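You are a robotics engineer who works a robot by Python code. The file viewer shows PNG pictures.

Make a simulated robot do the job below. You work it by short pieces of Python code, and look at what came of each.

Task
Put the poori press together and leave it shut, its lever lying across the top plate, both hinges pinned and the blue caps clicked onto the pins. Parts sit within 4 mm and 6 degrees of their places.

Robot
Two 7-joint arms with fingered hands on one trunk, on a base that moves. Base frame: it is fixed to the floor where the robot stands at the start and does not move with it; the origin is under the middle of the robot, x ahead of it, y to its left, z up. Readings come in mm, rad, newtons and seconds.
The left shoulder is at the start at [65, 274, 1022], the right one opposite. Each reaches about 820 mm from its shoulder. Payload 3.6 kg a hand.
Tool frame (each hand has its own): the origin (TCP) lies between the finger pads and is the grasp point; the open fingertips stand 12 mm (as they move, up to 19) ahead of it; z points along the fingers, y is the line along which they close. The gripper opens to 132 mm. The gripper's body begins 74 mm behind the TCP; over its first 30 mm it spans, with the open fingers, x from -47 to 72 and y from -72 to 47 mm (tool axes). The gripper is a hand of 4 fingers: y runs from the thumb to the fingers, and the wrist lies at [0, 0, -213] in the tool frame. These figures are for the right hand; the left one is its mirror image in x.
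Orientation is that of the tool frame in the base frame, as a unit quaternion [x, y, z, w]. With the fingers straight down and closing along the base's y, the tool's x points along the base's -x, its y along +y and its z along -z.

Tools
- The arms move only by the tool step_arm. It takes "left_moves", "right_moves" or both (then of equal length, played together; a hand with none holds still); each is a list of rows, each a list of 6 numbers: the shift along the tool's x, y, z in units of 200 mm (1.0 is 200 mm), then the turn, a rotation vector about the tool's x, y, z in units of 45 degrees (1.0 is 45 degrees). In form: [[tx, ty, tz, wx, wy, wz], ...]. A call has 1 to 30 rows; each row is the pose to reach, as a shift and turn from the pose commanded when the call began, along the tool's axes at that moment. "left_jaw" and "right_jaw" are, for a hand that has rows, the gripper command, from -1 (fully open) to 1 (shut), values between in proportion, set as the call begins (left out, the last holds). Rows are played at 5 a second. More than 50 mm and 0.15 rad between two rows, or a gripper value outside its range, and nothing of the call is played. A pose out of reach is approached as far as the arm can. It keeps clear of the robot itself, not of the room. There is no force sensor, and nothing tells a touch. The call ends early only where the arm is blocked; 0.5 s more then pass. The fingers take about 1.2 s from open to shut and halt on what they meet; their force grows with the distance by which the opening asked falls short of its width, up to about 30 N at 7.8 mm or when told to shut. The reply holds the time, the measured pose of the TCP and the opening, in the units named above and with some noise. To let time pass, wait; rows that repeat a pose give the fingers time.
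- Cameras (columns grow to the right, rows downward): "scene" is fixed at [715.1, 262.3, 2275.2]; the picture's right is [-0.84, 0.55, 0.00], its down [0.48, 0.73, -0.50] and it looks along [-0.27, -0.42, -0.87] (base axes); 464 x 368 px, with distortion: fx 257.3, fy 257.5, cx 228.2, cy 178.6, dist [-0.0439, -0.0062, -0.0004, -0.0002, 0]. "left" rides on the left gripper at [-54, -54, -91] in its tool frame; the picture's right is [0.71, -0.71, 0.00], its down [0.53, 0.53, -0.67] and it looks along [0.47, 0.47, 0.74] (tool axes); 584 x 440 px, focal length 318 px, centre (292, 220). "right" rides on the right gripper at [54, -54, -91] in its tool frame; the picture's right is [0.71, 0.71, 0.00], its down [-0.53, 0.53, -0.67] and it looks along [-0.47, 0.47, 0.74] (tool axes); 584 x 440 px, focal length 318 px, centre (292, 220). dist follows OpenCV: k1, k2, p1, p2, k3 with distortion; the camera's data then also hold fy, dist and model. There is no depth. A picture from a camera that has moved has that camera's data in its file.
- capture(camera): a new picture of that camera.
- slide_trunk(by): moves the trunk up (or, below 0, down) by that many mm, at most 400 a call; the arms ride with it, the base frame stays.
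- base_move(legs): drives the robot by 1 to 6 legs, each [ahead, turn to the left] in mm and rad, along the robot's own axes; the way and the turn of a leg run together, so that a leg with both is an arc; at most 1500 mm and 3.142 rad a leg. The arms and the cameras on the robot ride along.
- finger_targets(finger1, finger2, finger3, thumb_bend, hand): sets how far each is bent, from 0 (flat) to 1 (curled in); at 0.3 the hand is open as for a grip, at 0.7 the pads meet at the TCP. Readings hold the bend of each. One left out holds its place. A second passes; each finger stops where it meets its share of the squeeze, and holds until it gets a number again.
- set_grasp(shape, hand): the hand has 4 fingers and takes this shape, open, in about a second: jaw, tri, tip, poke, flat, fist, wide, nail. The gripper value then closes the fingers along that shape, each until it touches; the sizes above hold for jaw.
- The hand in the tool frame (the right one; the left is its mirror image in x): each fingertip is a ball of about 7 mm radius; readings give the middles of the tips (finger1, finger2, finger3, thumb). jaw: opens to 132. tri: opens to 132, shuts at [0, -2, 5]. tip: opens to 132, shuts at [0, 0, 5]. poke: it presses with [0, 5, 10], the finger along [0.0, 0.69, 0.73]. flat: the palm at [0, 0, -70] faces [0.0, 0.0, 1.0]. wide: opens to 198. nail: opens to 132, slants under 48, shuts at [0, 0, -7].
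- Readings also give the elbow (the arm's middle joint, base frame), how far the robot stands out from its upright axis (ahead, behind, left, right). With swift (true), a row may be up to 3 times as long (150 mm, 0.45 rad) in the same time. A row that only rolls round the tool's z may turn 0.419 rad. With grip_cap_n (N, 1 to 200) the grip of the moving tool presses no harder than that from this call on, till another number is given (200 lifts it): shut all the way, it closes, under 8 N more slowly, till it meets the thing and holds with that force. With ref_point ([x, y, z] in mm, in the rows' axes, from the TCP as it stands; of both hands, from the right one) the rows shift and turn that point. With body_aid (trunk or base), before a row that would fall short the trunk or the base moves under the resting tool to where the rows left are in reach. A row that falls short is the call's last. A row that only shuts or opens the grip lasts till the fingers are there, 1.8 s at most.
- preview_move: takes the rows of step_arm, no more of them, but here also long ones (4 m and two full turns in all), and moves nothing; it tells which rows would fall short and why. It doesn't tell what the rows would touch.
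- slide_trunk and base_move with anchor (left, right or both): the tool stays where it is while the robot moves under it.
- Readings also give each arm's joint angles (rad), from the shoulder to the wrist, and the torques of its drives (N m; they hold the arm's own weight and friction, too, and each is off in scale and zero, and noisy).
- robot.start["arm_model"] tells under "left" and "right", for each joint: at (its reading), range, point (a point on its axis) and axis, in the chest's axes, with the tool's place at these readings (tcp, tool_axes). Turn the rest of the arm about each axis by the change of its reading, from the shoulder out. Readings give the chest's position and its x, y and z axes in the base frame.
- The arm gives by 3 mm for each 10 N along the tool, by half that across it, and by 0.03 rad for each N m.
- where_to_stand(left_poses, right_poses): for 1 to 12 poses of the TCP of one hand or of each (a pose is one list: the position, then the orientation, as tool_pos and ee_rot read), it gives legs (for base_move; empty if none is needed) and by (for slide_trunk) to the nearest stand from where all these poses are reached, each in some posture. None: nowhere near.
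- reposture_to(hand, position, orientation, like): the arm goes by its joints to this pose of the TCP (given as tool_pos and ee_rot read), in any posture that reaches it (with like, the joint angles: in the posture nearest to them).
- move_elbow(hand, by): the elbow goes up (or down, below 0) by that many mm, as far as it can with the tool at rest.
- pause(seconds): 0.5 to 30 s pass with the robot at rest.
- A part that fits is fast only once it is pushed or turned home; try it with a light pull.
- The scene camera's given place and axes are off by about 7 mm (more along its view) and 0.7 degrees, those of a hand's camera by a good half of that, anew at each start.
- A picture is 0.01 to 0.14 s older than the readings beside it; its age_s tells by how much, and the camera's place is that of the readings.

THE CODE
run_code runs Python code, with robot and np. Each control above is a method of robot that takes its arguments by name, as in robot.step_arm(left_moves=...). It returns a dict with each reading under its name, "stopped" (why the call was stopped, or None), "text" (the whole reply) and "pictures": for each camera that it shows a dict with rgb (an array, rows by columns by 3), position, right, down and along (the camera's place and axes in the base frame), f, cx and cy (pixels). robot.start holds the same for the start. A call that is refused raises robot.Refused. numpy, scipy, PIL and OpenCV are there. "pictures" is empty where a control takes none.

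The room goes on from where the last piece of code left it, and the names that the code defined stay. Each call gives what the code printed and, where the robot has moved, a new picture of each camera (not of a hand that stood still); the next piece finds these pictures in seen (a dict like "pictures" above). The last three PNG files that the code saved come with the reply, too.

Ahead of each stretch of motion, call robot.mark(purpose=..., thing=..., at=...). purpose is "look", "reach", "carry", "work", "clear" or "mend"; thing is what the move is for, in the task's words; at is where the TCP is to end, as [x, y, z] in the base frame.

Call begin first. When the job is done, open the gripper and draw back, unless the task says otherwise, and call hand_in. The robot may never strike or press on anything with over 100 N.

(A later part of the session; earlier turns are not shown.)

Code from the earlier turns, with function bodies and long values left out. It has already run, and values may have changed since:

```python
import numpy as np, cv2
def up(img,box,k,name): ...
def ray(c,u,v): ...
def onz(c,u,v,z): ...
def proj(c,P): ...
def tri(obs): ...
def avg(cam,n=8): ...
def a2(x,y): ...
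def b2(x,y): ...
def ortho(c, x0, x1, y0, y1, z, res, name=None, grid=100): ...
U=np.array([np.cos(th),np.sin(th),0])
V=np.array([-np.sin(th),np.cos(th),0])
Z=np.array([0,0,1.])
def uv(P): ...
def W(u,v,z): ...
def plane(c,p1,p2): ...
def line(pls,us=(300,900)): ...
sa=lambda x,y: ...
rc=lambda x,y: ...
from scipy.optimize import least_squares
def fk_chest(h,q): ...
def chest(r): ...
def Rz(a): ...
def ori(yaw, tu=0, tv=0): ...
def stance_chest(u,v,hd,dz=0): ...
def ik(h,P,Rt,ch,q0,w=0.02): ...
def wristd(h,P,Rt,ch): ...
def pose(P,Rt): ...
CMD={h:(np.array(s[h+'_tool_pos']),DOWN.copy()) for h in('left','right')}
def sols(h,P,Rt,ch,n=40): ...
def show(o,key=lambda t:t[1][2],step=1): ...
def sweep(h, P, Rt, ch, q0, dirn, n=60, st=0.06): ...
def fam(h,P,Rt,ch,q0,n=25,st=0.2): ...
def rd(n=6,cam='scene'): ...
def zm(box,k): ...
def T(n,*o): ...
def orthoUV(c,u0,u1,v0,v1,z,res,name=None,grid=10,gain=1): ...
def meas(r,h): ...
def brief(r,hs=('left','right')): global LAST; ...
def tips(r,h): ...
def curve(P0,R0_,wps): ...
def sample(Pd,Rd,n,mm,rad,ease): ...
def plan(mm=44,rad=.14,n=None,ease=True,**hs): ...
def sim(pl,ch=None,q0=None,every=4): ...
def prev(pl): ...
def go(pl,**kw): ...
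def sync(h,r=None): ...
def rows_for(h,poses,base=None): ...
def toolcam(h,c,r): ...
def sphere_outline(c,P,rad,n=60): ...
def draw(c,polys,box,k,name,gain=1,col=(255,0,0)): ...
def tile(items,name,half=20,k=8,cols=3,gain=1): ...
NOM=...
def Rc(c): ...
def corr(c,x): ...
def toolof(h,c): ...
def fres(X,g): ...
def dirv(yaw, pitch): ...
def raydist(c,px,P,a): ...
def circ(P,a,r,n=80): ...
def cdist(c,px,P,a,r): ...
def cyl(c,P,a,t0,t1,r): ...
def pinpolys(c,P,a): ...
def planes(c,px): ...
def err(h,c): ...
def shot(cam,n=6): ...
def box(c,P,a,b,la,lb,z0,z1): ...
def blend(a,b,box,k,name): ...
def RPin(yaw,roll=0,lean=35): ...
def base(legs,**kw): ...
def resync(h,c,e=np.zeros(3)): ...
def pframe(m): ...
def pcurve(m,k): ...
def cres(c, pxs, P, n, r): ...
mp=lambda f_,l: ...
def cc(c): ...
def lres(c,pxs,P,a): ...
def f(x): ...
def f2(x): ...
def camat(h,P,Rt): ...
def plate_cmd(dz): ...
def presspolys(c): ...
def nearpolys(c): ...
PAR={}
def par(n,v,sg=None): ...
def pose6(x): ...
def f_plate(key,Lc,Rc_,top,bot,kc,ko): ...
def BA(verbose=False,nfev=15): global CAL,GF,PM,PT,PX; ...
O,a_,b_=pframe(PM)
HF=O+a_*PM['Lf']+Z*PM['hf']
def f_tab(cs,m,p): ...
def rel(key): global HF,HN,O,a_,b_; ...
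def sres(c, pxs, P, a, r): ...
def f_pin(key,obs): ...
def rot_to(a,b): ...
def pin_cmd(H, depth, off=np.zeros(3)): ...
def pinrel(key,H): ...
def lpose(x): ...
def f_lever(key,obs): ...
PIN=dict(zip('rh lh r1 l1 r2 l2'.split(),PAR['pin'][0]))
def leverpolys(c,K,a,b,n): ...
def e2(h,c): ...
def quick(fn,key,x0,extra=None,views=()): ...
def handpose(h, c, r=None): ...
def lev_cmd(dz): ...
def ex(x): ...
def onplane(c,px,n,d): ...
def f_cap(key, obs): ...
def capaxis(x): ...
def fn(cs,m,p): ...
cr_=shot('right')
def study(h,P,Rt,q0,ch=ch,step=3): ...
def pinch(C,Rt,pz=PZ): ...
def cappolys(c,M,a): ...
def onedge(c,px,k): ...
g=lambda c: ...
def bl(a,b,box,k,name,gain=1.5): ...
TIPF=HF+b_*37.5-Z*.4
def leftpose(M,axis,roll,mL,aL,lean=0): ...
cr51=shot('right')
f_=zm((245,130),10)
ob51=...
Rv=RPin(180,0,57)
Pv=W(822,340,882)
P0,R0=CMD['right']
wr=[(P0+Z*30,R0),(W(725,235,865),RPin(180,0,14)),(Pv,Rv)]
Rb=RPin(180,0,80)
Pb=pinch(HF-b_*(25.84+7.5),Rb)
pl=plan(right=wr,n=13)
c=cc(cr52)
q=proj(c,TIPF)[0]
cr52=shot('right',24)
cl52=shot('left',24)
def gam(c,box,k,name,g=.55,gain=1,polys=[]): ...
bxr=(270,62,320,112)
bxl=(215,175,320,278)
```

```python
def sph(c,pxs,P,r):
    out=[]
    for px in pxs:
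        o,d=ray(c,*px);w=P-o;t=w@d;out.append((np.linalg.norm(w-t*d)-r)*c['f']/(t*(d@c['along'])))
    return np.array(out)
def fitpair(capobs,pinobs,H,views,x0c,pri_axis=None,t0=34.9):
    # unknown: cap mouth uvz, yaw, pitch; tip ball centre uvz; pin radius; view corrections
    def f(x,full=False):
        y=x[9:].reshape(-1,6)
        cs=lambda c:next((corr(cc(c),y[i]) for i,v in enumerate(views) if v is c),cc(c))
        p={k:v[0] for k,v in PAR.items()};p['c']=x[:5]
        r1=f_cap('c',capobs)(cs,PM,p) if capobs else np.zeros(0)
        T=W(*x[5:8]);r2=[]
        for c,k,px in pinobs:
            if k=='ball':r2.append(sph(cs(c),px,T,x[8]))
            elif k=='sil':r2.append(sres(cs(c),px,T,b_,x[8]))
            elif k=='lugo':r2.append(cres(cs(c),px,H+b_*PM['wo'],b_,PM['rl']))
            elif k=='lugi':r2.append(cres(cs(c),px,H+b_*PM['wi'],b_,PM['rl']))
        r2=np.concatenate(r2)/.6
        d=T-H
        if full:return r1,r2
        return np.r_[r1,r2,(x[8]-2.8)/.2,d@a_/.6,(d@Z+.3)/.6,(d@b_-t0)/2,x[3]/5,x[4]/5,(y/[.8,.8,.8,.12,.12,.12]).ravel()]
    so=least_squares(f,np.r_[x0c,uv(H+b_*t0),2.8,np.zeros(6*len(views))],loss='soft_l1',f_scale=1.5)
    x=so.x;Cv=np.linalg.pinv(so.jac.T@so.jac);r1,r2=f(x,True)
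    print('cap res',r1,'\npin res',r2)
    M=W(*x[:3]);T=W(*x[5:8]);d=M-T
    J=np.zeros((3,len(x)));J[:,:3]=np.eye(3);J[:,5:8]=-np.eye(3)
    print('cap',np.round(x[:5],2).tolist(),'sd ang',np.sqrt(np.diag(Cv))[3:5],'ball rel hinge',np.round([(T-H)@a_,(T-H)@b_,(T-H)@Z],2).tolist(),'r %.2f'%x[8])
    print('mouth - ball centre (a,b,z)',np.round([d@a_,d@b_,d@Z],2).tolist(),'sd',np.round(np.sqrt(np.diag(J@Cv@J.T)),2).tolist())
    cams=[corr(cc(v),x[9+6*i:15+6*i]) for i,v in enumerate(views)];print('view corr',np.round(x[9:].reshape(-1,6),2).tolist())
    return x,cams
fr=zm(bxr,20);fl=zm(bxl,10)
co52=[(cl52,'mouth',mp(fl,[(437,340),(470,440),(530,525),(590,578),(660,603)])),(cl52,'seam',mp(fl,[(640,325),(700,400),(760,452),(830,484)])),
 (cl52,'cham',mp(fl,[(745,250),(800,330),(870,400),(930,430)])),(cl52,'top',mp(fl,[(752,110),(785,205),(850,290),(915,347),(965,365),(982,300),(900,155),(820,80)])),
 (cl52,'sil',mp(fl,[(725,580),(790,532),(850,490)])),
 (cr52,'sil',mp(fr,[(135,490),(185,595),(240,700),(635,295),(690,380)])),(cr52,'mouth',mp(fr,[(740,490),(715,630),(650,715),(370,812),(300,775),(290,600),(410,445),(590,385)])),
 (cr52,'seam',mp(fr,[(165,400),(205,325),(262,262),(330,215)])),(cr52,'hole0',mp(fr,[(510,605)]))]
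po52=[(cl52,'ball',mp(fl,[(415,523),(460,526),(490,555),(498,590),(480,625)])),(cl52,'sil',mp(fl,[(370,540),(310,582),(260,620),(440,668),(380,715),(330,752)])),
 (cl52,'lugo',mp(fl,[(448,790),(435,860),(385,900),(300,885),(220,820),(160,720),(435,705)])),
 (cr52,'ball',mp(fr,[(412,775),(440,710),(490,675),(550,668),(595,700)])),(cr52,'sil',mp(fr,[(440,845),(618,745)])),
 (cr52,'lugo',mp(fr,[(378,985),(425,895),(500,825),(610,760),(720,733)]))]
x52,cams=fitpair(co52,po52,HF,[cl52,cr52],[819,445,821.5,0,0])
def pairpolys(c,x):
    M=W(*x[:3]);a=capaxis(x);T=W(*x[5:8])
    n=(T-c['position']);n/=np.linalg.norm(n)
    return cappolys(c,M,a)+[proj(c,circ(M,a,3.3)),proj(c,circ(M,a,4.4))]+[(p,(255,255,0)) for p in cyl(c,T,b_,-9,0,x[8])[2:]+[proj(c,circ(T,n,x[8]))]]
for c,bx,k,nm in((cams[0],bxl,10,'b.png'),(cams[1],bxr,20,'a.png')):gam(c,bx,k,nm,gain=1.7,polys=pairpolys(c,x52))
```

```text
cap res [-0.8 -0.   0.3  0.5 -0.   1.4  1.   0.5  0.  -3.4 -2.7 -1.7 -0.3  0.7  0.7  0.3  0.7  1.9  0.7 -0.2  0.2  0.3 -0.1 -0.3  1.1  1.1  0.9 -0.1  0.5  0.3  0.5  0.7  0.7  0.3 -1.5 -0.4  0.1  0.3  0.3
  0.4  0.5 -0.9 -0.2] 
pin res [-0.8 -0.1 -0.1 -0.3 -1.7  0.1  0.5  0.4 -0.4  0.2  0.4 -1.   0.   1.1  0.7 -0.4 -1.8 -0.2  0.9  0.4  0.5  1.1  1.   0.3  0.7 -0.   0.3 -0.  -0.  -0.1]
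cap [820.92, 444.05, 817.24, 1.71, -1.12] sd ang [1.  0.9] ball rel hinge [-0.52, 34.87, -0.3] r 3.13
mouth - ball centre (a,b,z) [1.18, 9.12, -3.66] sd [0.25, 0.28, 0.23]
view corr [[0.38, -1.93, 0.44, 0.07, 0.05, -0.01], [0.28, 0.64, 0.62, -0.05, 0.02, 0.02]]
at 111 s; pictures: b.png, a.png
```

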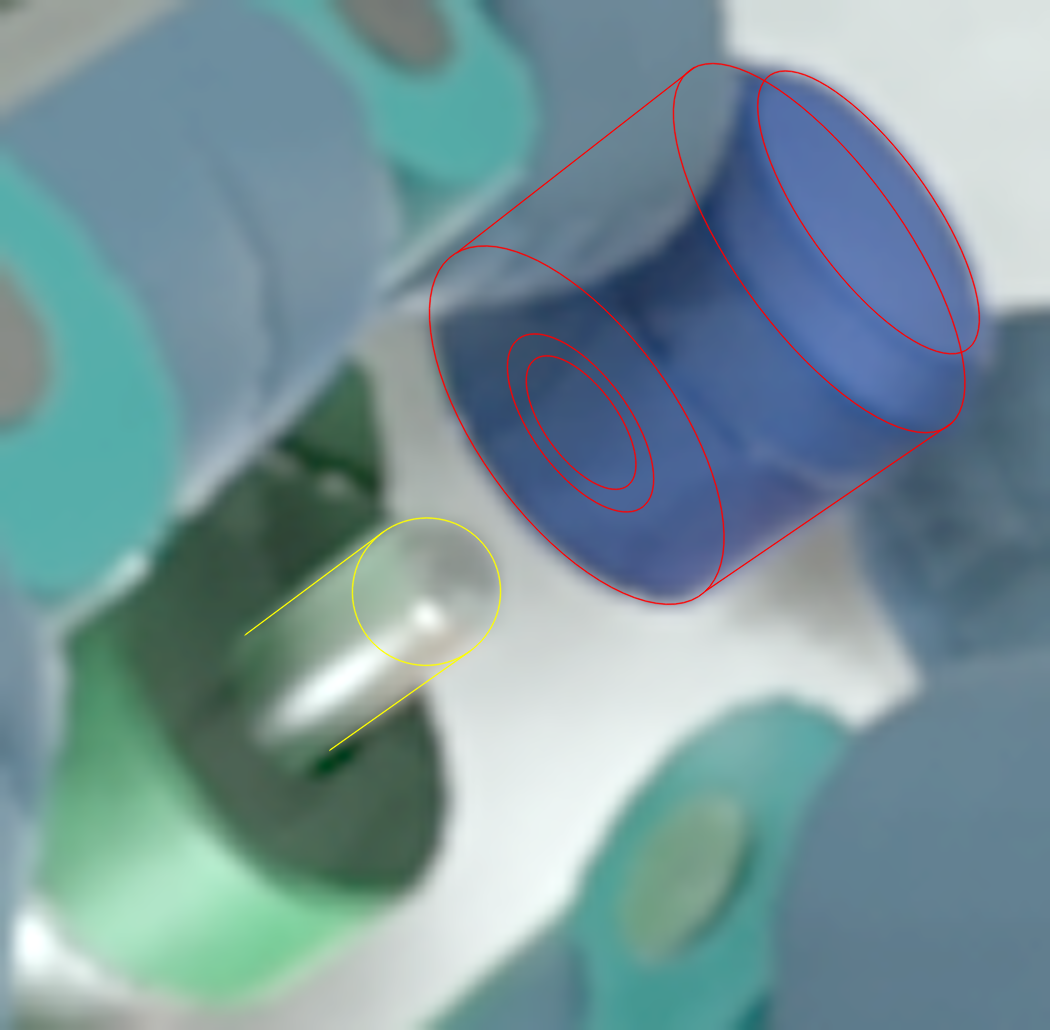

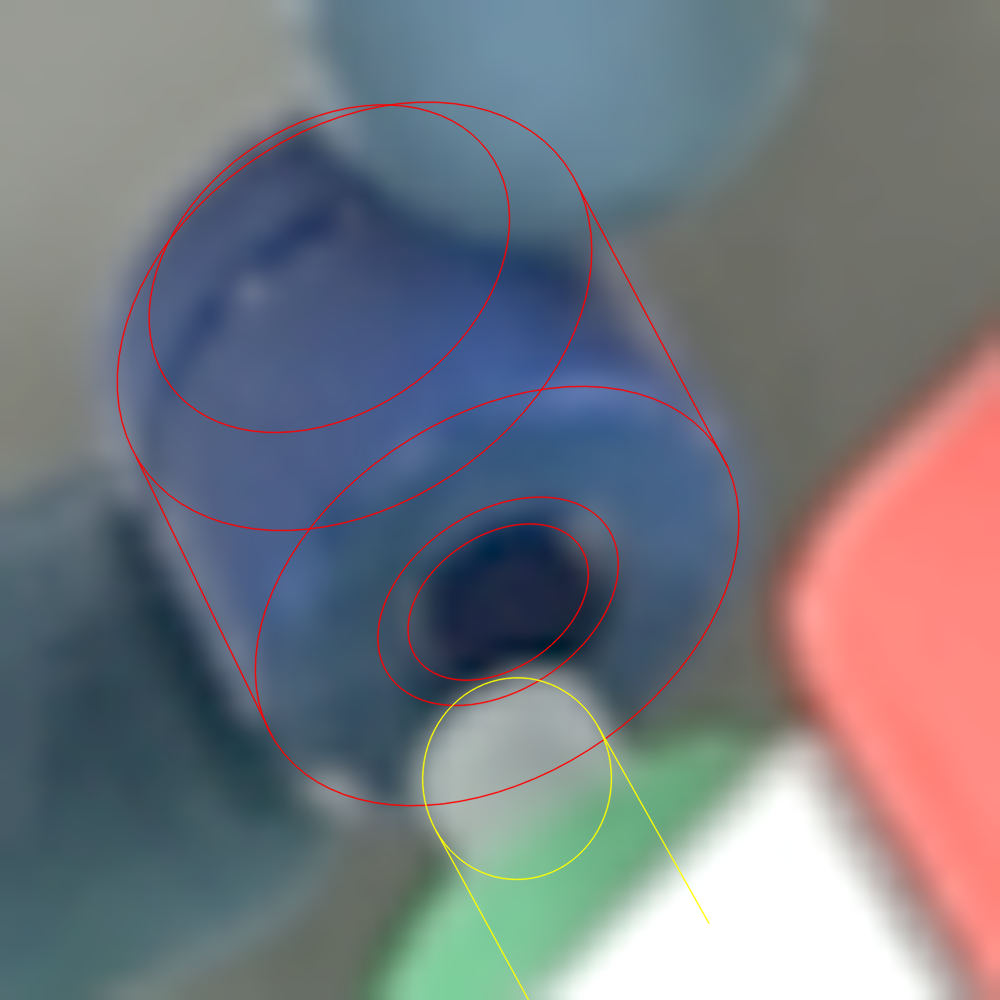

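```python
robot.mark(purpose='carry',thing='first blue cap',at=list(map(float,CMD['left'][0]-b_*17+Z*3.5)))
P,Rt=CMD['left']
r=go(plan(left=[(P-a_*1.2-b_*3.6+Z*3.9,Rt)],n=2))
cr53=shot('right',20);cl53=shot('left',20);err('left',cl53)
gam(cr53,bxr,20,'a.png',gain=2);gam(cl53,bxl,10,'b.png',g=.7,gain=1.5);
```

```text
left uv [815.9 452.1 833.3] w 76.8 q [ 1.74  0.52 -1.49  0.73 -1.41  1.22  1.78] elbow [ 462.1  470.1 1048.5] tq [17.59, 3.84, 4.26, -1.41, -0.07, -0.22, -0.34]
left err uv [-1.6 -0.5  2.2] rot [-0.14, -0.1, -0.14]
left cam-derived [816.7 453.4 830.8] err [-0.7  0.7 -0.4] rot [0.03, -0.08, -0.11]
at 112 s; pictures: scene, left, a.png, b.png
```

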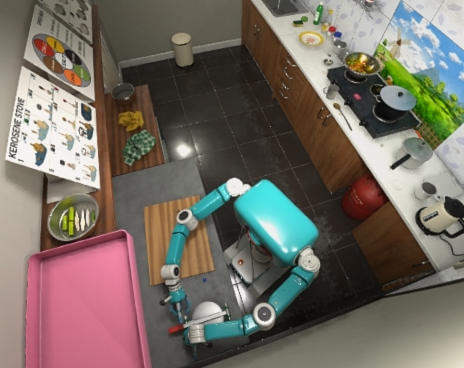

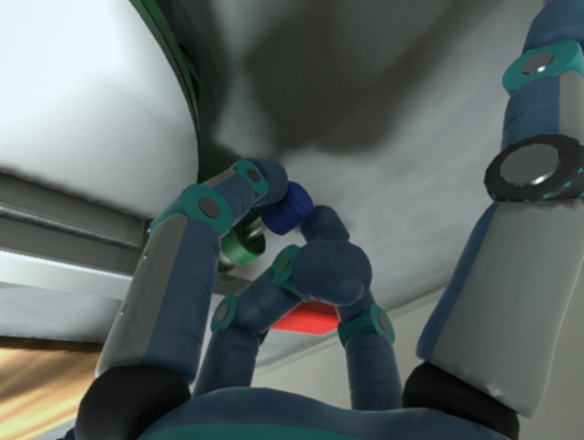

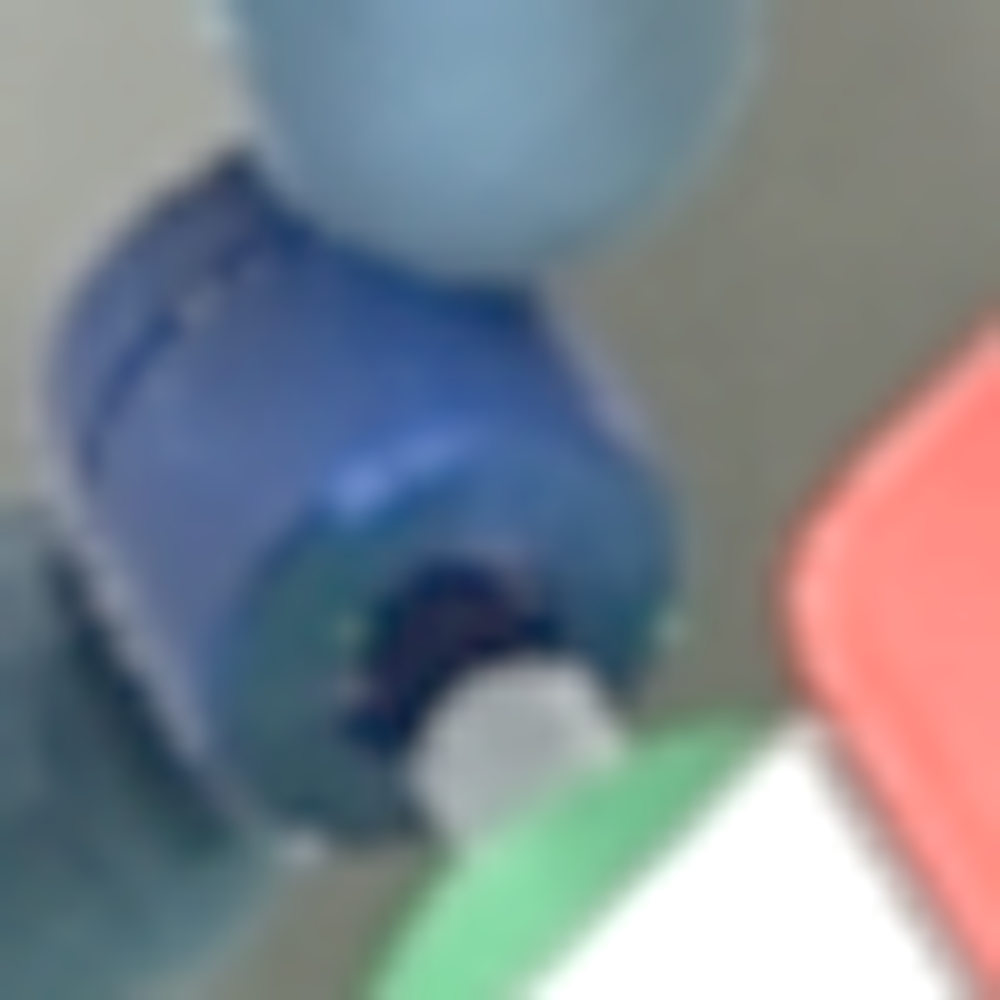

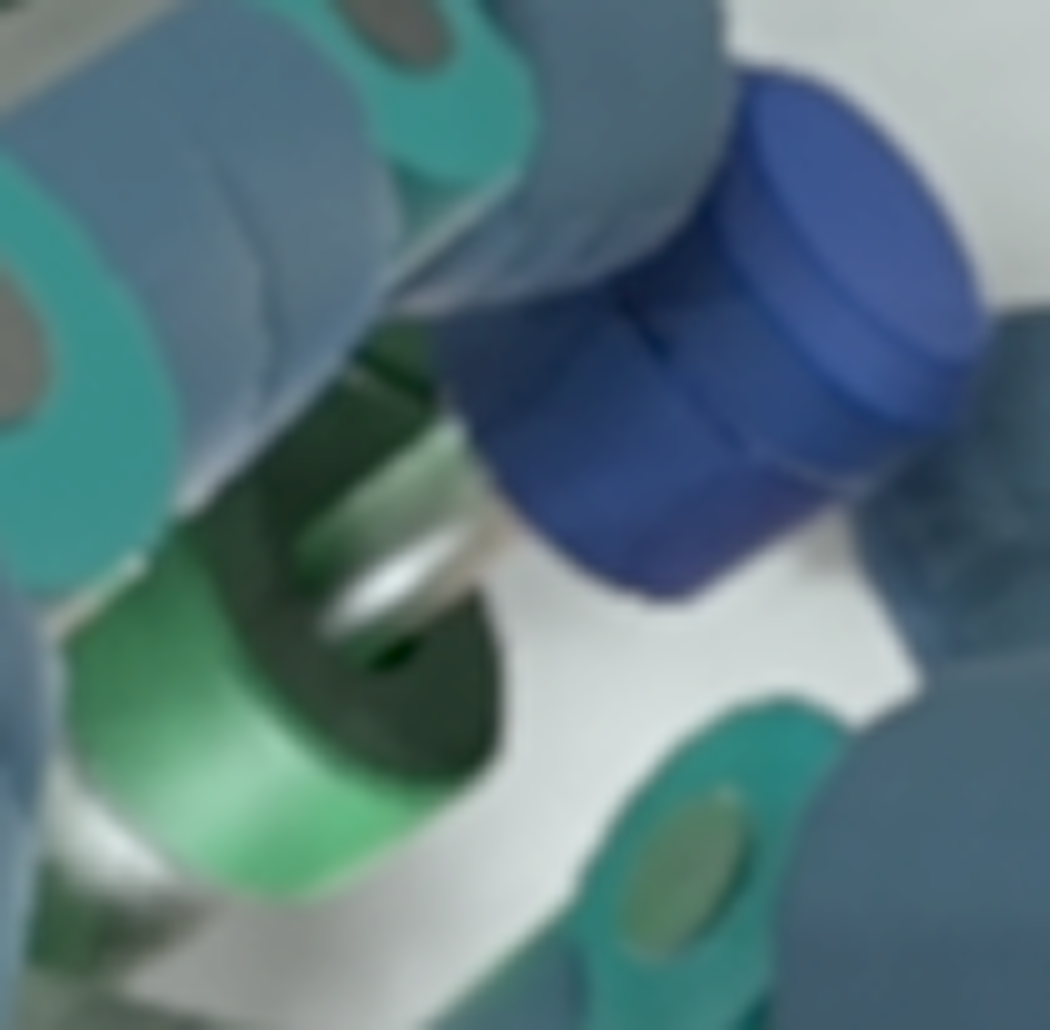

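```python
capL=lambda c:[(c,k,px) for cc_,k,px in co52 if cc_ is co52[0][0] and k!='cham']
co53=capL(cl53)+[(cr53,'sil',mp(fr,[(70,530),(130,650),(205,780),(575,350),(640,445)])),(cr53,'mouth',mp(fr,[(680,540),(665,655),(330,850),(255,830),(215,700),(340,495),(520,425)])),
 (cr53,'seam',mp(fr,[(92,460),(135,365),(200,295),(270,245)])),(cr53,'hole0',mp(fr,[(445,648)]))]
po53=[(cl53,'sil',mp(fl,[(430,428),(370,472),(315,515),(500,555),(450,592),(400,630)])),
 (cl53,'lugo',mp(fl,[(504,685),(495,752),(445,790),(370,778),(290,715),(230,620),(490,600)])),
 (cr53,'ball',mp(fr,[(410,760),(440,695),(490,662),(550,655),(595,685)])),(cr53,'sil',mp(fr,[(440,832),(620,732)])),
 (cr53,'lugo',mp(fr,[(372,978),(420,885),(495,812),(610,745),(720,716)]))]
x53,cams=fitpair(co53,po53,HF,[cl53,cr53],[819,441,821,0,0])
for c,bx,k,nm in((cams[0],bxl,10,'b.png'),(cams[1],bxr,20,'a.png')):gam(c,bx,k,nm,gain=1.7,polys=pairpolys(c,x53))
```

```text
cap res [-0.6 -0.1  0.1  0.4  0.1  0.6  0.1 -0.2 -0.4  0.4 -0.3 -0.8 -0.2  1.5  0.5 -0.6  0.2  0.3 -0.2 -0.4  0.4  0.7  0.3 -0.4  0.2  0.1  0.8  0.1  0.2 -1.5 -0.5 -0.2  0.2  0.4  0.5  0.8 -0.5 -0.4] 
pin res [ 0.   0.2  0.1 -0.3 -0.1  0.1 -1.3 -0.3  0.6  0.8 -0.1 -1.5  0.   0.8 -0.1 -0.4  0.4  0.7  0.5  0.5 -0.1  0.3  0.2  0.3  0.6]
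cap [819.8, 440.84, 821.06, 0.33, 0.34] sd ang [0.9 0.9] ball rel hinge [-0.34, 35.83, -1.0] r 3.16
mouth - ball centre (a,b,z) [-0.11, 4.95, 0.85] sd [0.24, 0.46, 0.27]
view corr [[-0.37, -0.04, 0.14, 0.01, 0.0, -0.01], [0.5, 0.51, 0.38, -0.04, 0.04, 0.03]]
at 112 s; pictures: b.png, a.png
```

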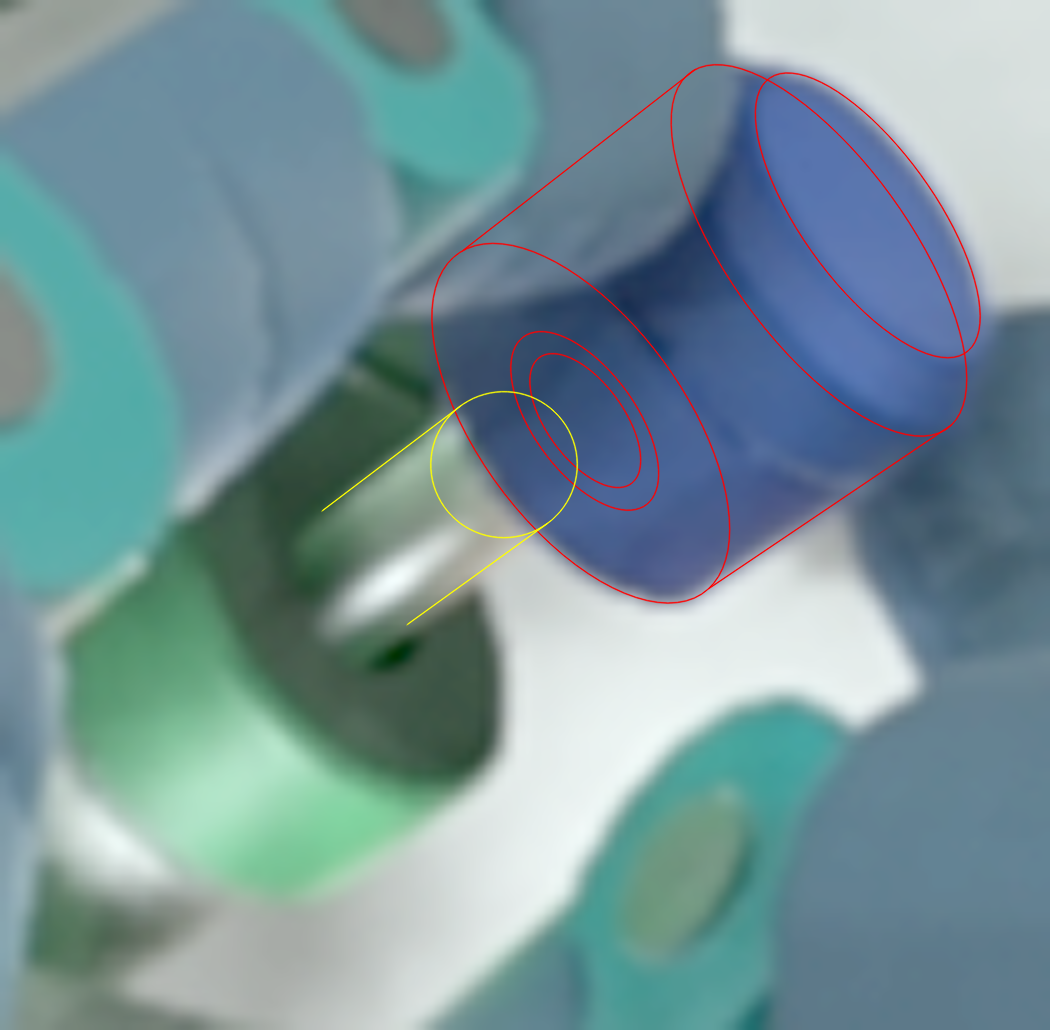

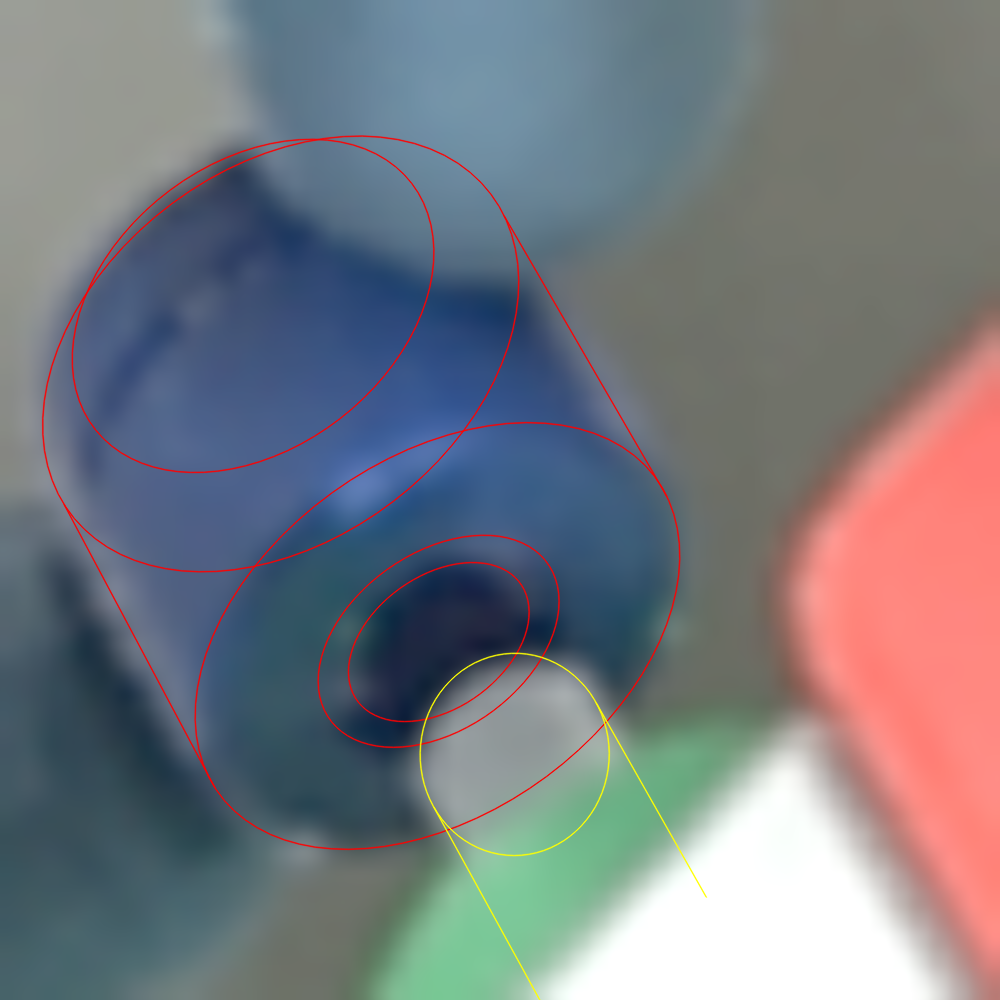

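```python
Rb=RPin(180,-16,78);Pb=pinch(HF-b_*(25.84+8.0),Rb);print(uv(Pb))
off=W(0.3,1.3,1.8)
robot.mark(purpose='reach',thing='far hinge pin (to back it)',at=list(map(float,Pb)))
wr=[(Pb-off+Z*22-V*6+U*3,RPin(180,-12,73)),(Pb-off,Rb)]
pl=plan(right=wr,n=7);sim(pl,every=2)
FP={'t3':(-20,0,5.6),'d3':(-33,0,-8),'p3':(-43,0,-35),'th':(0,-90,-5),'p2':(0,22,-36)}
for P,Rt in pl['right']:print({k:uv(P+Rt@np.array(v)).round().tolist() for k,v in FP.items()})
```

```text
[820.5 359.1 822.7]
right 1 [ 1.34  0.41 -0.79  1.03 -1.46  0.81 -0.59] el [682.6 -91.6 930.6] e 0.0 m 0.81
right 3 [ 1.24  0.34 -0.7   0.97 -1.36  0.76 -0.74] el [670.1 -87.1 898.4] e 0.0 m 0.75
right 5 [ 1.16  0.27 -0.61  0.89 -1.24  0.73 -0.9 ] el [653.7 -77.5 870.8] e 0.0 m 0.67
right 6 [ 1.14  0.24 -0.59  0.86 -1.22  0.73 -0.94] el [648.8 -74.1 864.4] e 0.0 m 0.64
{'t3': [803.0, 346.0, 877.0], 'd3': [790.0, 334.0, 885.0], 'p3': [780.0, 311.0, 899.0], 'th': [825.0, 383.0, 959.0], 'p2': [823.0, 299.0, 879.0]}
{'t3': [804.0, 348.0, 872.0], 'd3': [791.0, 336.0, 879.0], 'p3': [782.0, 312.0, 892.0], 'th': [830.0, 380.0, 955.0], 'p2': [824.0, 301.0, 870.0]}
{'t3': [804.0, 351.0, 864.0], 'd3': [792.0, 339.0, 871.0], 'p3': [783.0, 314.0, 883.0], 'th': [835.0, 378.0, 947.0], 'p2': [823.0, 304.0, 858.0]}
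{'t3': [804.0, 354.0, 854.0], 'd3': [792.0, 342.0, 861.0], 'p3': [783.0, 316.0, 872.0], 'th': [839.0, 375.0, 938.0], 'p2': [822.0, 308.0, 844.0]}
{'t3': [803.0, 358.0, 843.0], 'd3': [791.0, 345.0, 850.0], 'p3': [783.0, 319.0, 859.0], 'th': [842.0, 373.0, 926.0], 'p2': [821.0, 312.0, 830.0]}
{'t3': [802.0, 361.0, 832.0], 'd3': [790.0, 348.0, 838.0], 'p3': [782.0, 322.0, 847.0], 'th': [844.0, 372.0, 914.0], 'p2': [818.0, 316.0, 815.0]}
{'t3': [801.0, 363.0, 825.0], 'd3': [789.0, 350.0, 832.0], 'p3': [781.0, 324.0, 840.0], 'th': [845.0, 372.0, 906.0], 'p2': [816.0, 318.0, 807.0]}
at 112 s; pictures: none, as the robot has not moved
```

```python
Rb=RPin(180,-14,68);Pb=pinch(HF-b_*(25.84+8.0),Rb);print(uv(Pb))
wr=[(Pb-off+Z*22-V*6+U*2,RPin(180,-10,65)),(Pb-off,Rb)]
pl=plan(right=wr,n=6);sim(pl,every=2)
for P,Rt in pl['right'][-2:]:print({k:uv(P+Rt@np.array(v)).round().tolist() for k,v in FP.items()})
robot.mark(purpose='reach',thing='far hinge pin (to back it)',at=list(map(float,Pb)))
r=go(pl)
cr54=shot('right',10);err('right',cr54)
c=cc(cr54);Ph,Rh=handpose('right',cr54);pc=Ph+Rh[:,2]*7.3;print('pinch centre',uv(pc),'want',uv(HF-b_*33.84))
draw(c,pinpolys(c,HF-b_*25.84,b_)+presspolys(c)+[(proj(c,[pc-Rh[:,0]*20,pc+Rh[:,0]*20]),(0,255,0))],(200,80,400,260),5,'a.png',gain=1.2);
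```

```text
[820.7 359.5 823.9]
right 1 [ 1.35  0.4  -0.8   1.   -1.46  0.84 -0.59] el [682.  -85.8 934.9] e 0.0 m 0.80
right 3 [ 1.29  0.33 -0.73  0.9  -1.37  0.82 -0.71] el [670.6 -75.7 910.1] e 0.0 m 0.73
right 5 [ 1.25  0.27 -0.69  0.83 -1.31  0.81 -0.8 ] el [661.2 -66.9 895.2] e 0.0 m 0.67
{'t3': [801.0, 361.0, 832.0], 'd3': [790.0, 349.0, 840.0], 'p3': [782.0, 324.0, 852.0], 'th': [840.0, 387.0, 912.0], 'p2': [820.0, 315.0, 823.0]}
{'t3': [800.0, 363.0, 825.0], 'd3': [789.0, 351.0, 833.0], 'p3': [782.0, 326.0, 845.0], 'th': [841.0, 387.0, 905.0], 'p2': [819.0, 317.0, 815.0]}
right uv [819.  357.  823.4] w 77.6 q [ 1.24  0.29 -0.69  0.85 -1.31  0.8  -0.78] elbow [660.2 -73.4 892.2] tq [15.59, 4.16, 4.52, 3.26, 0.05, -0.25, -0.05]
right err uv [-1.4 -1.2  1.3] rot [0.18, 0.1, 0.32]
right cam-derived [818.6 358.  824.4] err [-1.8 -0.1  2.3] rot [0.29, 0.12, 0.11]
pinch centre [817.9 364.8 821.7] want [820.  366.2 821.2]
at 113 s; pictures: scene, right, a.png
```

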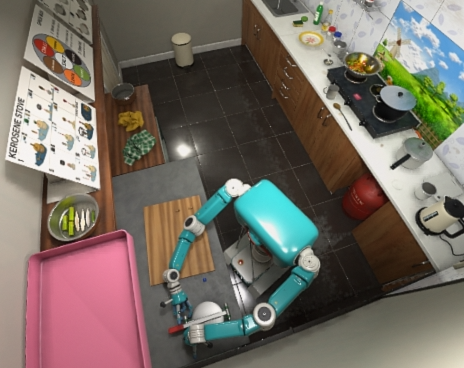

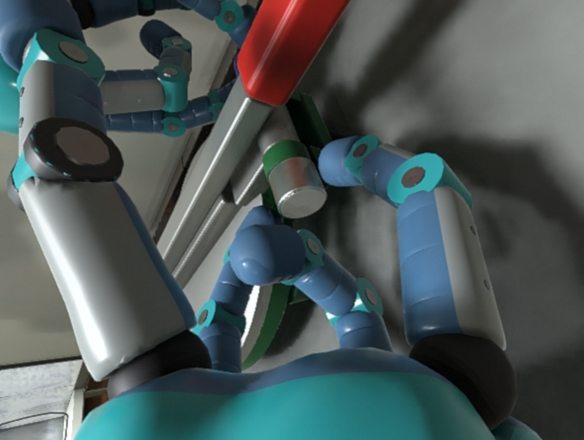

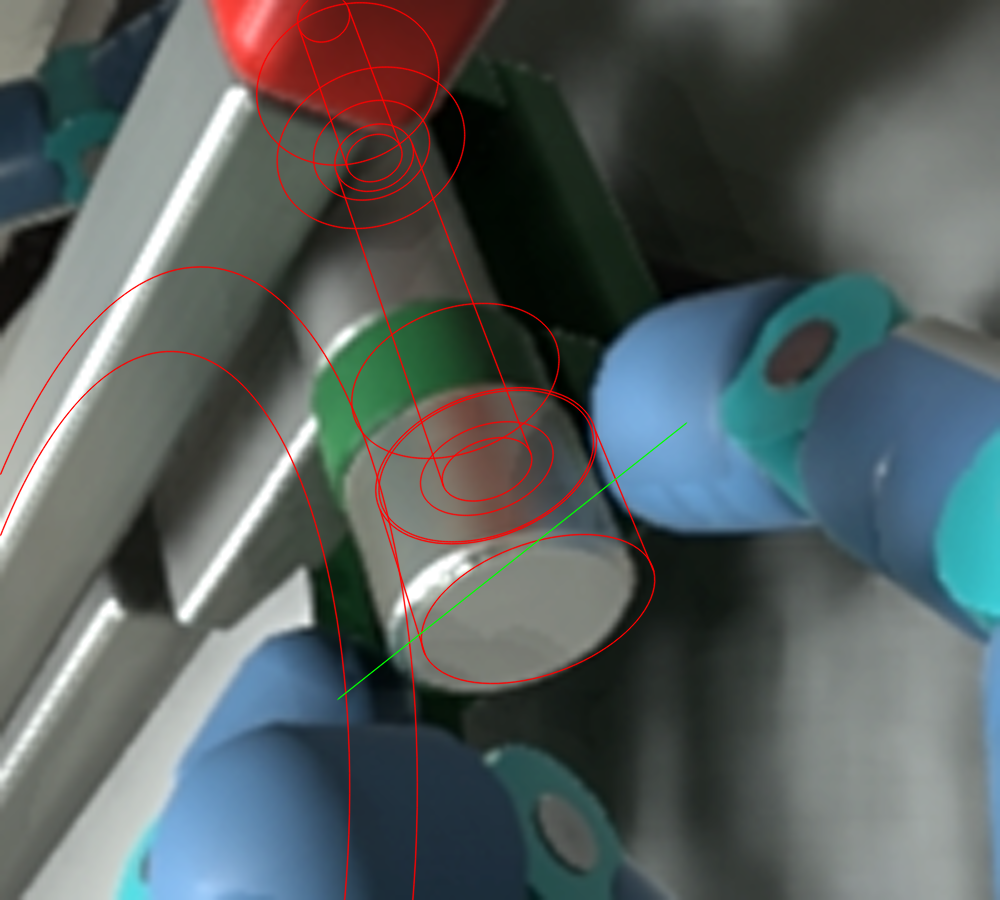

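```python
bxh=(250,125,350,230);gam(cr54,bxh,10,'a.png',g=.75,gain=1.2);
```

```text
at 113 s; pictures: a.png
```

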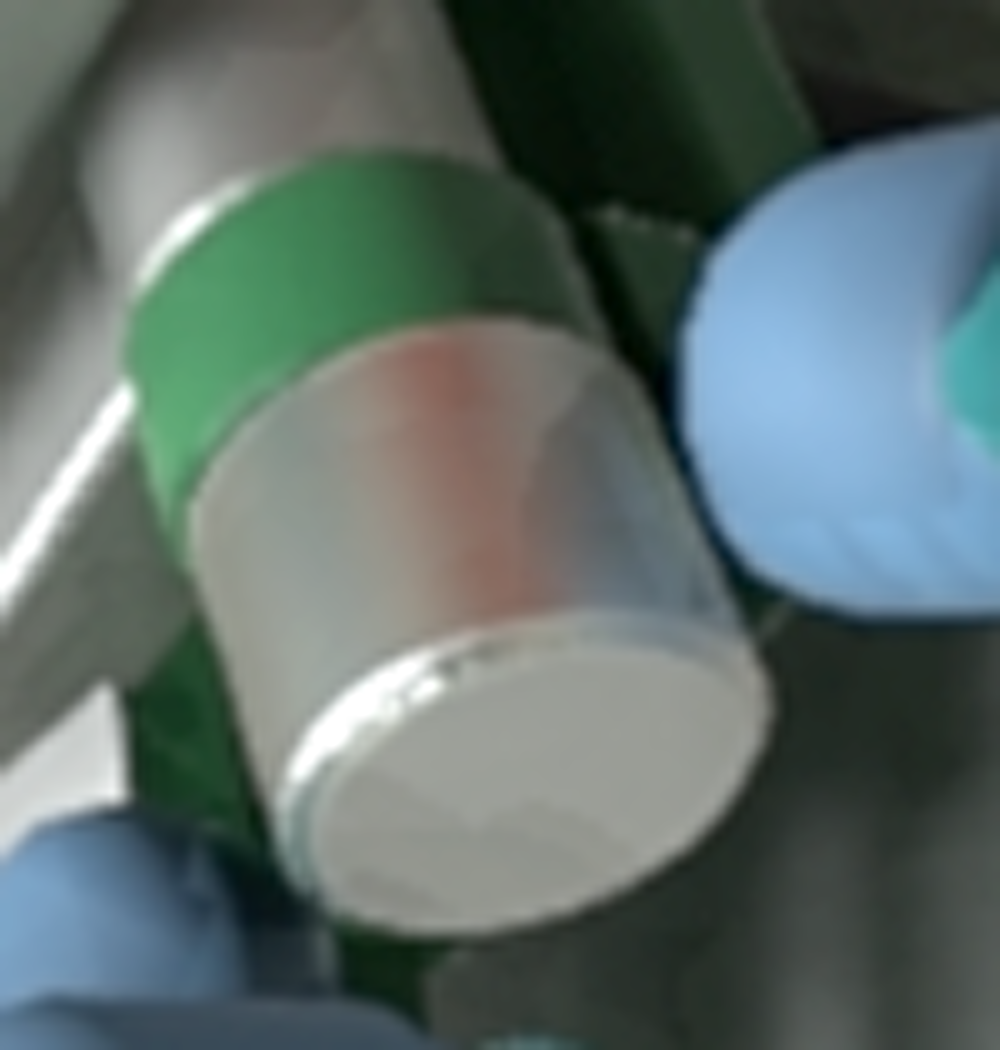

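```python
def fithead(c,obs,H):
    c_=cc(c)
    def f(x):
        Hh=H+W(*x[:3]);r=[]
        for k,px in obs:
            if k=='sil':r.append(sres(c_,px,Hh,b_,9.7))
            elif k=='junc':r.append(cres(c_,px,Hh-b_*(PM['wo']+x[3]),b_,9.7))
            elif k=='end':r.append(cres(c_,px,Hh-b_*(PM['wo']+x[3]+15.0),b_,9.3))
            elif k=='lugi':r.append(cres(c_,px,Hh-b_*PM['wi'],b_,PM['rl']))
            elif k=='lsil':r.append(sres(c_,px,Hh,b_,PM['rl']))
        return np.r_[np.concatenate(r)/.6,x[:3]/1.5,x[3]/2]
    so=least_squares(f,np.zeros(4),loss='soft_l1',f_scale=1.5);print(so.x,np.sqrt(np.diag(np.linalg.inv(so.jac.T@so.jac))),so.fun[:-4])
    Ph,Rh=handpose('right',c);Hm=H+W(*so.x[:3])-b_*(PM['wo']+so.x[3]+7.65)
    print('head middle in tool',Rh.T@(Hm-Ph),' minus pinch centre, uv',uv(Hm-Ph-Rh[:,2]*7.3));return so.x
fh=zm(bxh,10)
ho=[('sil',mp(fh,[(200,600),(240,725),(275,840),(660,425),(705,535),(750,640)])),('junc',mp(fh,[(190,520),(240,420),(340,350),(480,318),(590,342)])),
 ('end',mp(fh,[(330,905),(460,937),(600,903),(710,828),(768,735)])),('lugi',mp(fh,[(130,340),(180,245),(280,175),(390,150),(500,172)])),('lsil',mp(fh,[(145,450),(175,540),(580,265)]))]
xh=fithead(cr54,ho,HF)
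```

```text
[ 2.8 -4.3  5.9 -0.2] [0.4 0.6 0.4 0.3] [-0.  -0.5 -0.6  0.5  0.6  0.9 -0.7  0.2  0.6  0.5  0.  -1.1  0.4  0.7  0.2  1.1  1.4  0.5  0.2 -0.5 -1.5  2.8  2.3 -0.6]
head middle in tool [ 3.4 -5.   2.7]  minus pinch centre, uv [ 4.9 -2.4  5.3]
at 113 s; pictures: none, as the robot has not moved
```

```python
gam(cr_,bxh,10,'a.png',g=.75,gain=1.0)
c=cc(cr54)
draw(c,pinpolys(c,HF-b_*25.84,b_)+presspolys(c)+[(proj(c,circ(*pcurve(PM,'gbot'),200)),(255,255,0))],(100,0,460,380),3,'b.png',gain=1.3)
print(PIN, np.linalg.norm(c['position']-(HF-b_*33.5)), (HF-b_*33.5-c['position'])@c['along'], c['f'])
n=corr(NOM['right'],CAL['right']);print(n['position'],n['along'])
```

```text
{'rh': np.float64(9.69016948662518), 'lh': np.float64(15.279351309715564), 'r1': np.float64(3.939569944762525), 'l1': np.float64(40.68178357394887), 'r2': np.float64(2.779121015778103), 'l2': np.float64(63.29227536978842)} 131.63203080468867 130.87539580513075 318.3
[ 54.8 -59.  -96.7] [-0.5  0.5  0.7]
at 113 s; pictures: a.png, b.png
```

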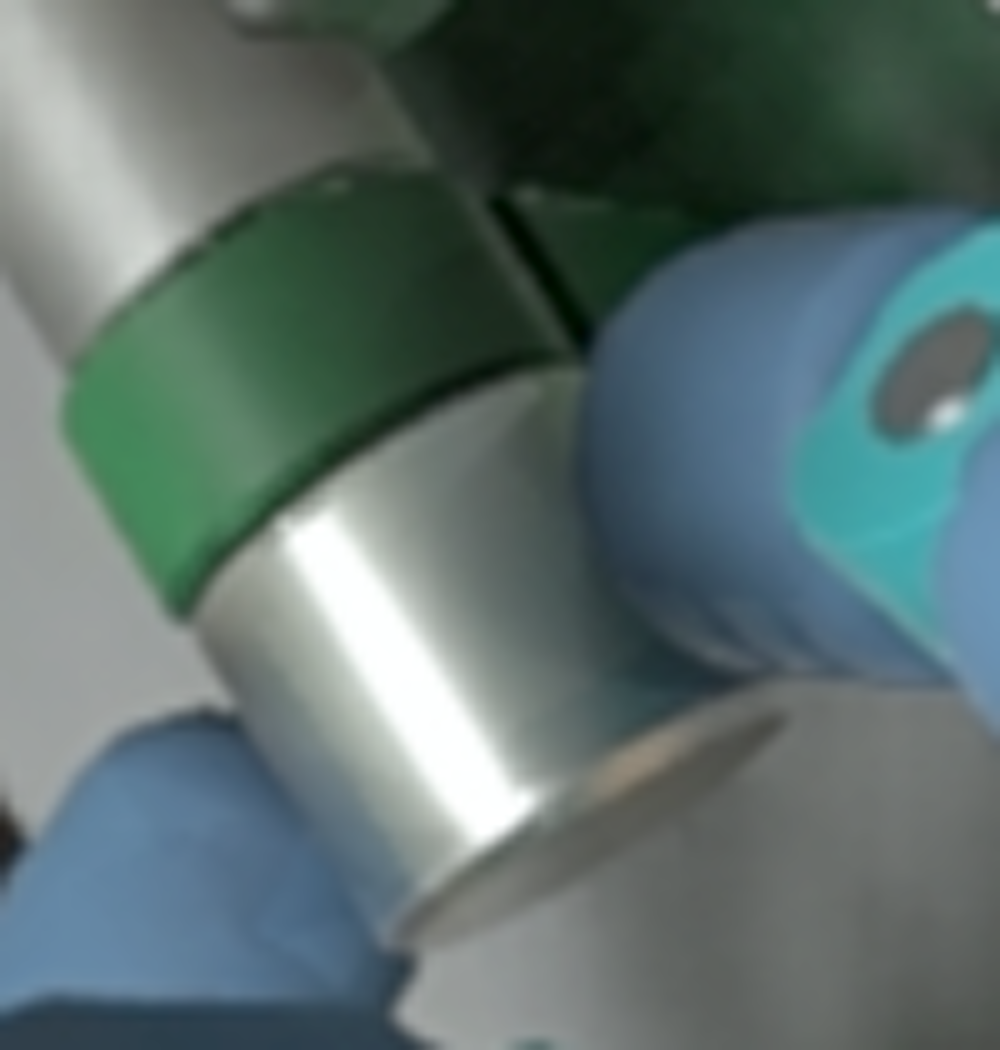

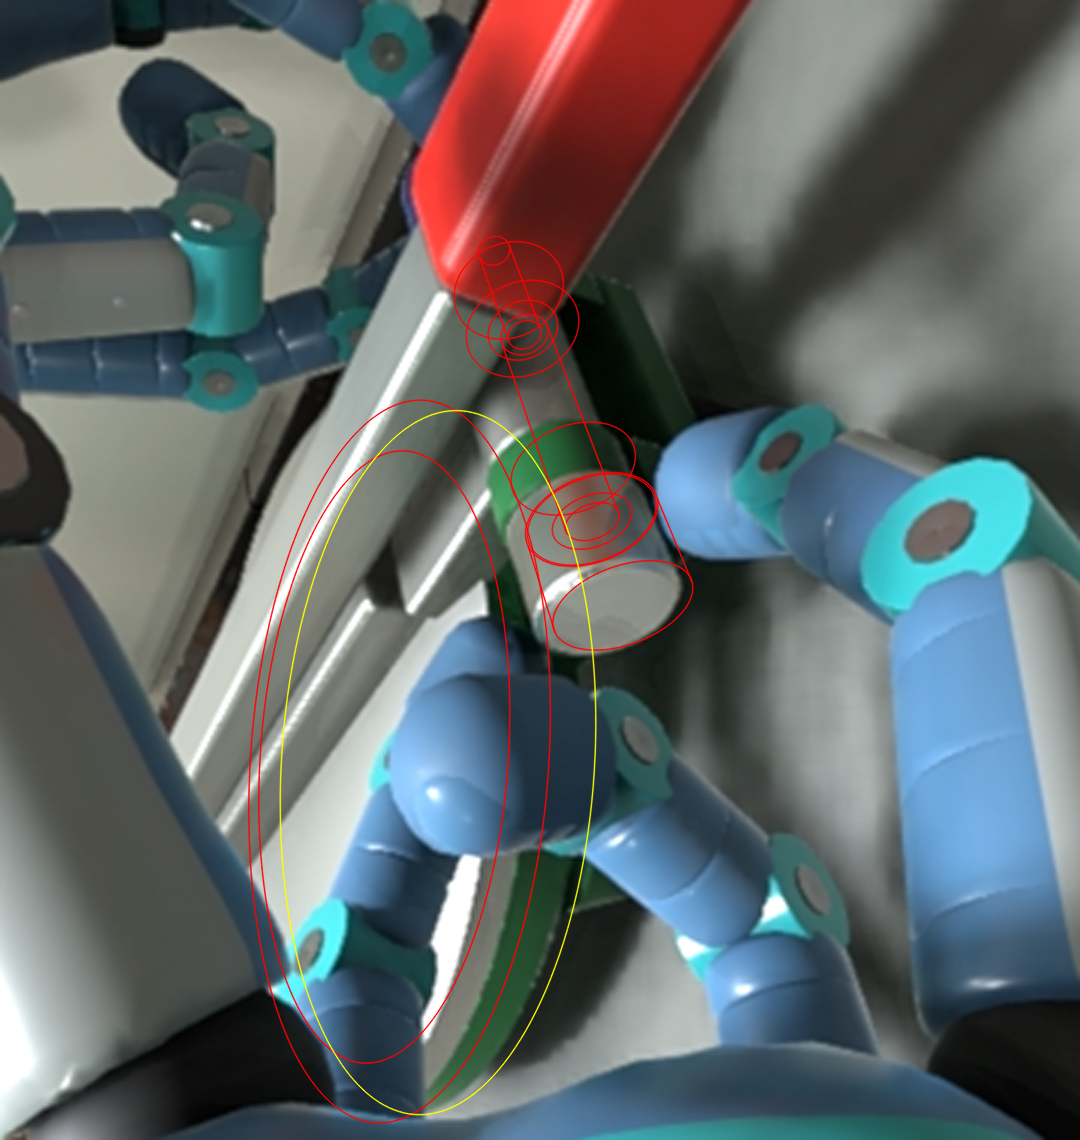

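```python
from scipy.ndimage import map_coordinates,gaussian_filter
def snap(c,pxs,resf,rng=1.8):
    im=gaussian_filter(c['rgb'].astype(float),(.5,.5,0));out=[]
    for p in pxs:
        p=np.array(p,float);g=np.array([resf([p+[.3,0]])[0]-resf([p-[.3,0]])[0],resf([p+[0,.3]])[0]-resf([p-[0,.3]])[0]]);n=g/np.linalg.norm(g);t=np.array([-n[1],n[0]])
        s=np.arange(-rng-.5,rng+.51,.1)
        pr=np.mean([np.stack([map_coordinates(im[...,k],[(p+j*t)[1]+s*n[1],(p+j*t)[0]+s*n[0]],order=3) for k in range(3)],1) for j in(-1,0,1)],0)
        gr=np.linalg.norm(pr[10:]-pr[:-10],axis=1);i=np.argmax(gr);out.append(tuple(p+n*s[i+5]))
    return out
c_=cc(cr54)
def hres(k,c_,px,H,dx=0):
    if k=='sil':return sres(c_,px,H,b_,9.7)
    if k=='junc':return cres(c_,px,H-b_*(PM['wo']+dx),b_,9.7)
    if k=='end':return cres(c_,px,H-b_*(PM['wo']+dx+15.0),b_,9.3)
    if k=='lugi':return cres(c_,px,H-b_*PM['wi'],b_,PM['rl'])
    if k=='lsil':return sres(c_,px,H,b_,PM['rl'])
    P,n,r_=pcurve(PM,k);return cres(c_,px,P+H-HF,n,r_)
f3=zm((100,0),3)
ho2=ho+[('gtop',mp(f3,[(517,870),(505,930),(480,1010),(450,1070)])),('gbot',mp(f3,[(568,870),(552,935),(525,1000),(480,1065)]))]
H1=HF+W(-1,1,2.5)
hs=[(k,snap(cr54,px,lambda q:hres(k,c_,q,H1))) for k,px in ho2]
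for (k,a),(_,b) in zip(ho2,hs):print(k,np.linalg.norm(np.array(a)-b,axis=1))
for sd in(1.5,5):
    so=least_squares(lambda x:np.r_[np.concatenate([hres(k,c_,px,HF+W(*x[:3]),x[3]) for k,px in hs])/.6,x[:3]/sd,x[3]/2],np.zeros(4),loss='soft_l1',f_scale=1.5);print(so.x,so.fun[:-4])
draw(cr54,[np.array([p]) for k,px in hs for p in px],(230,120,370,370),4,'a.png',gain=1.3);
```

```text
sil [0.2 0.1 0.  1.8 1.8 0.2]
junc [0.2 0.6 0.3 0.  0.3]
end [0.3 0.5 0.5 0.3 0.5]
lugi [0.5 0.2 0.4 0.1 1.1]
lsil [0.2 1.4 0. ]
gtop [0.4 1.  1.6 1.8]
gbot [0.3 0.5 0.3 1.8]
[ 0.9 -1.1  4.1  1.2] [ 0.3  0.   0.1  4.9  5.   2.   0.6  0.4  1.4  1.9  1.1  0.5  0.8  1.1  1.1  1.9  1.9 -1.7 -2.8 -2.4 -0.4  3.8  0.6  0.7 -1.9 -2.3 -2.3 -1.9  1.2  1.2 -1.2 -2.4]
[ 1.2 -1.4  4.3  1.1] [ 0.2 -0.1 -0.1  4.7  4.8  1.9  0.4  0.2  1.2  1.7  0.9  0.3  0.6  1.   0.9  1.7  1.8 -1.8 -3.  -2.5 -0.5  3.7  0.5  0.6 -2.  -2.4 -2.5 -2.3  1.1  1.  -1.5 -2.9]
at 113 s; pictures: a.png
```

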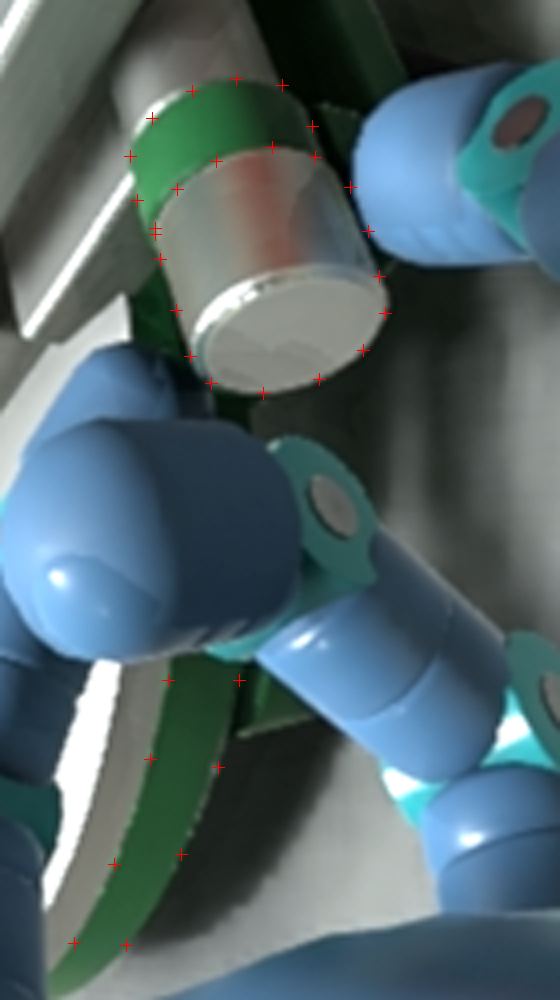

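```python
P,Rt=CMD['right']
r=go(plan(right=[(P+W(2.6,.6,2.8),Rt)],n=1))
cr55=shot('right',8);err('right',cr55)
gam(cr55,bxh,10,'a.png',g=.75,gain=1.2);
```

```text
right uv [824.2 359.2 826.7] w 77.6 q [ 1.26  0.28 -0.69  0.82 -1.3   0.81 -0.8 ] elbow [664.4 -67.4 898. ] tq [15.22, 3.51, 4.24, 2.98, 0.13, -0.17, -0.08]
right err uv [1.2 0.4 1.8] rot [0.18, 0.0, 0.25]
right cam-derived [823.  360.  826.1] err [-0.   1.3  1.3] rot [0.22, 0.01, 0.08]
at 114 s; pictures: scene, right, a.png
```

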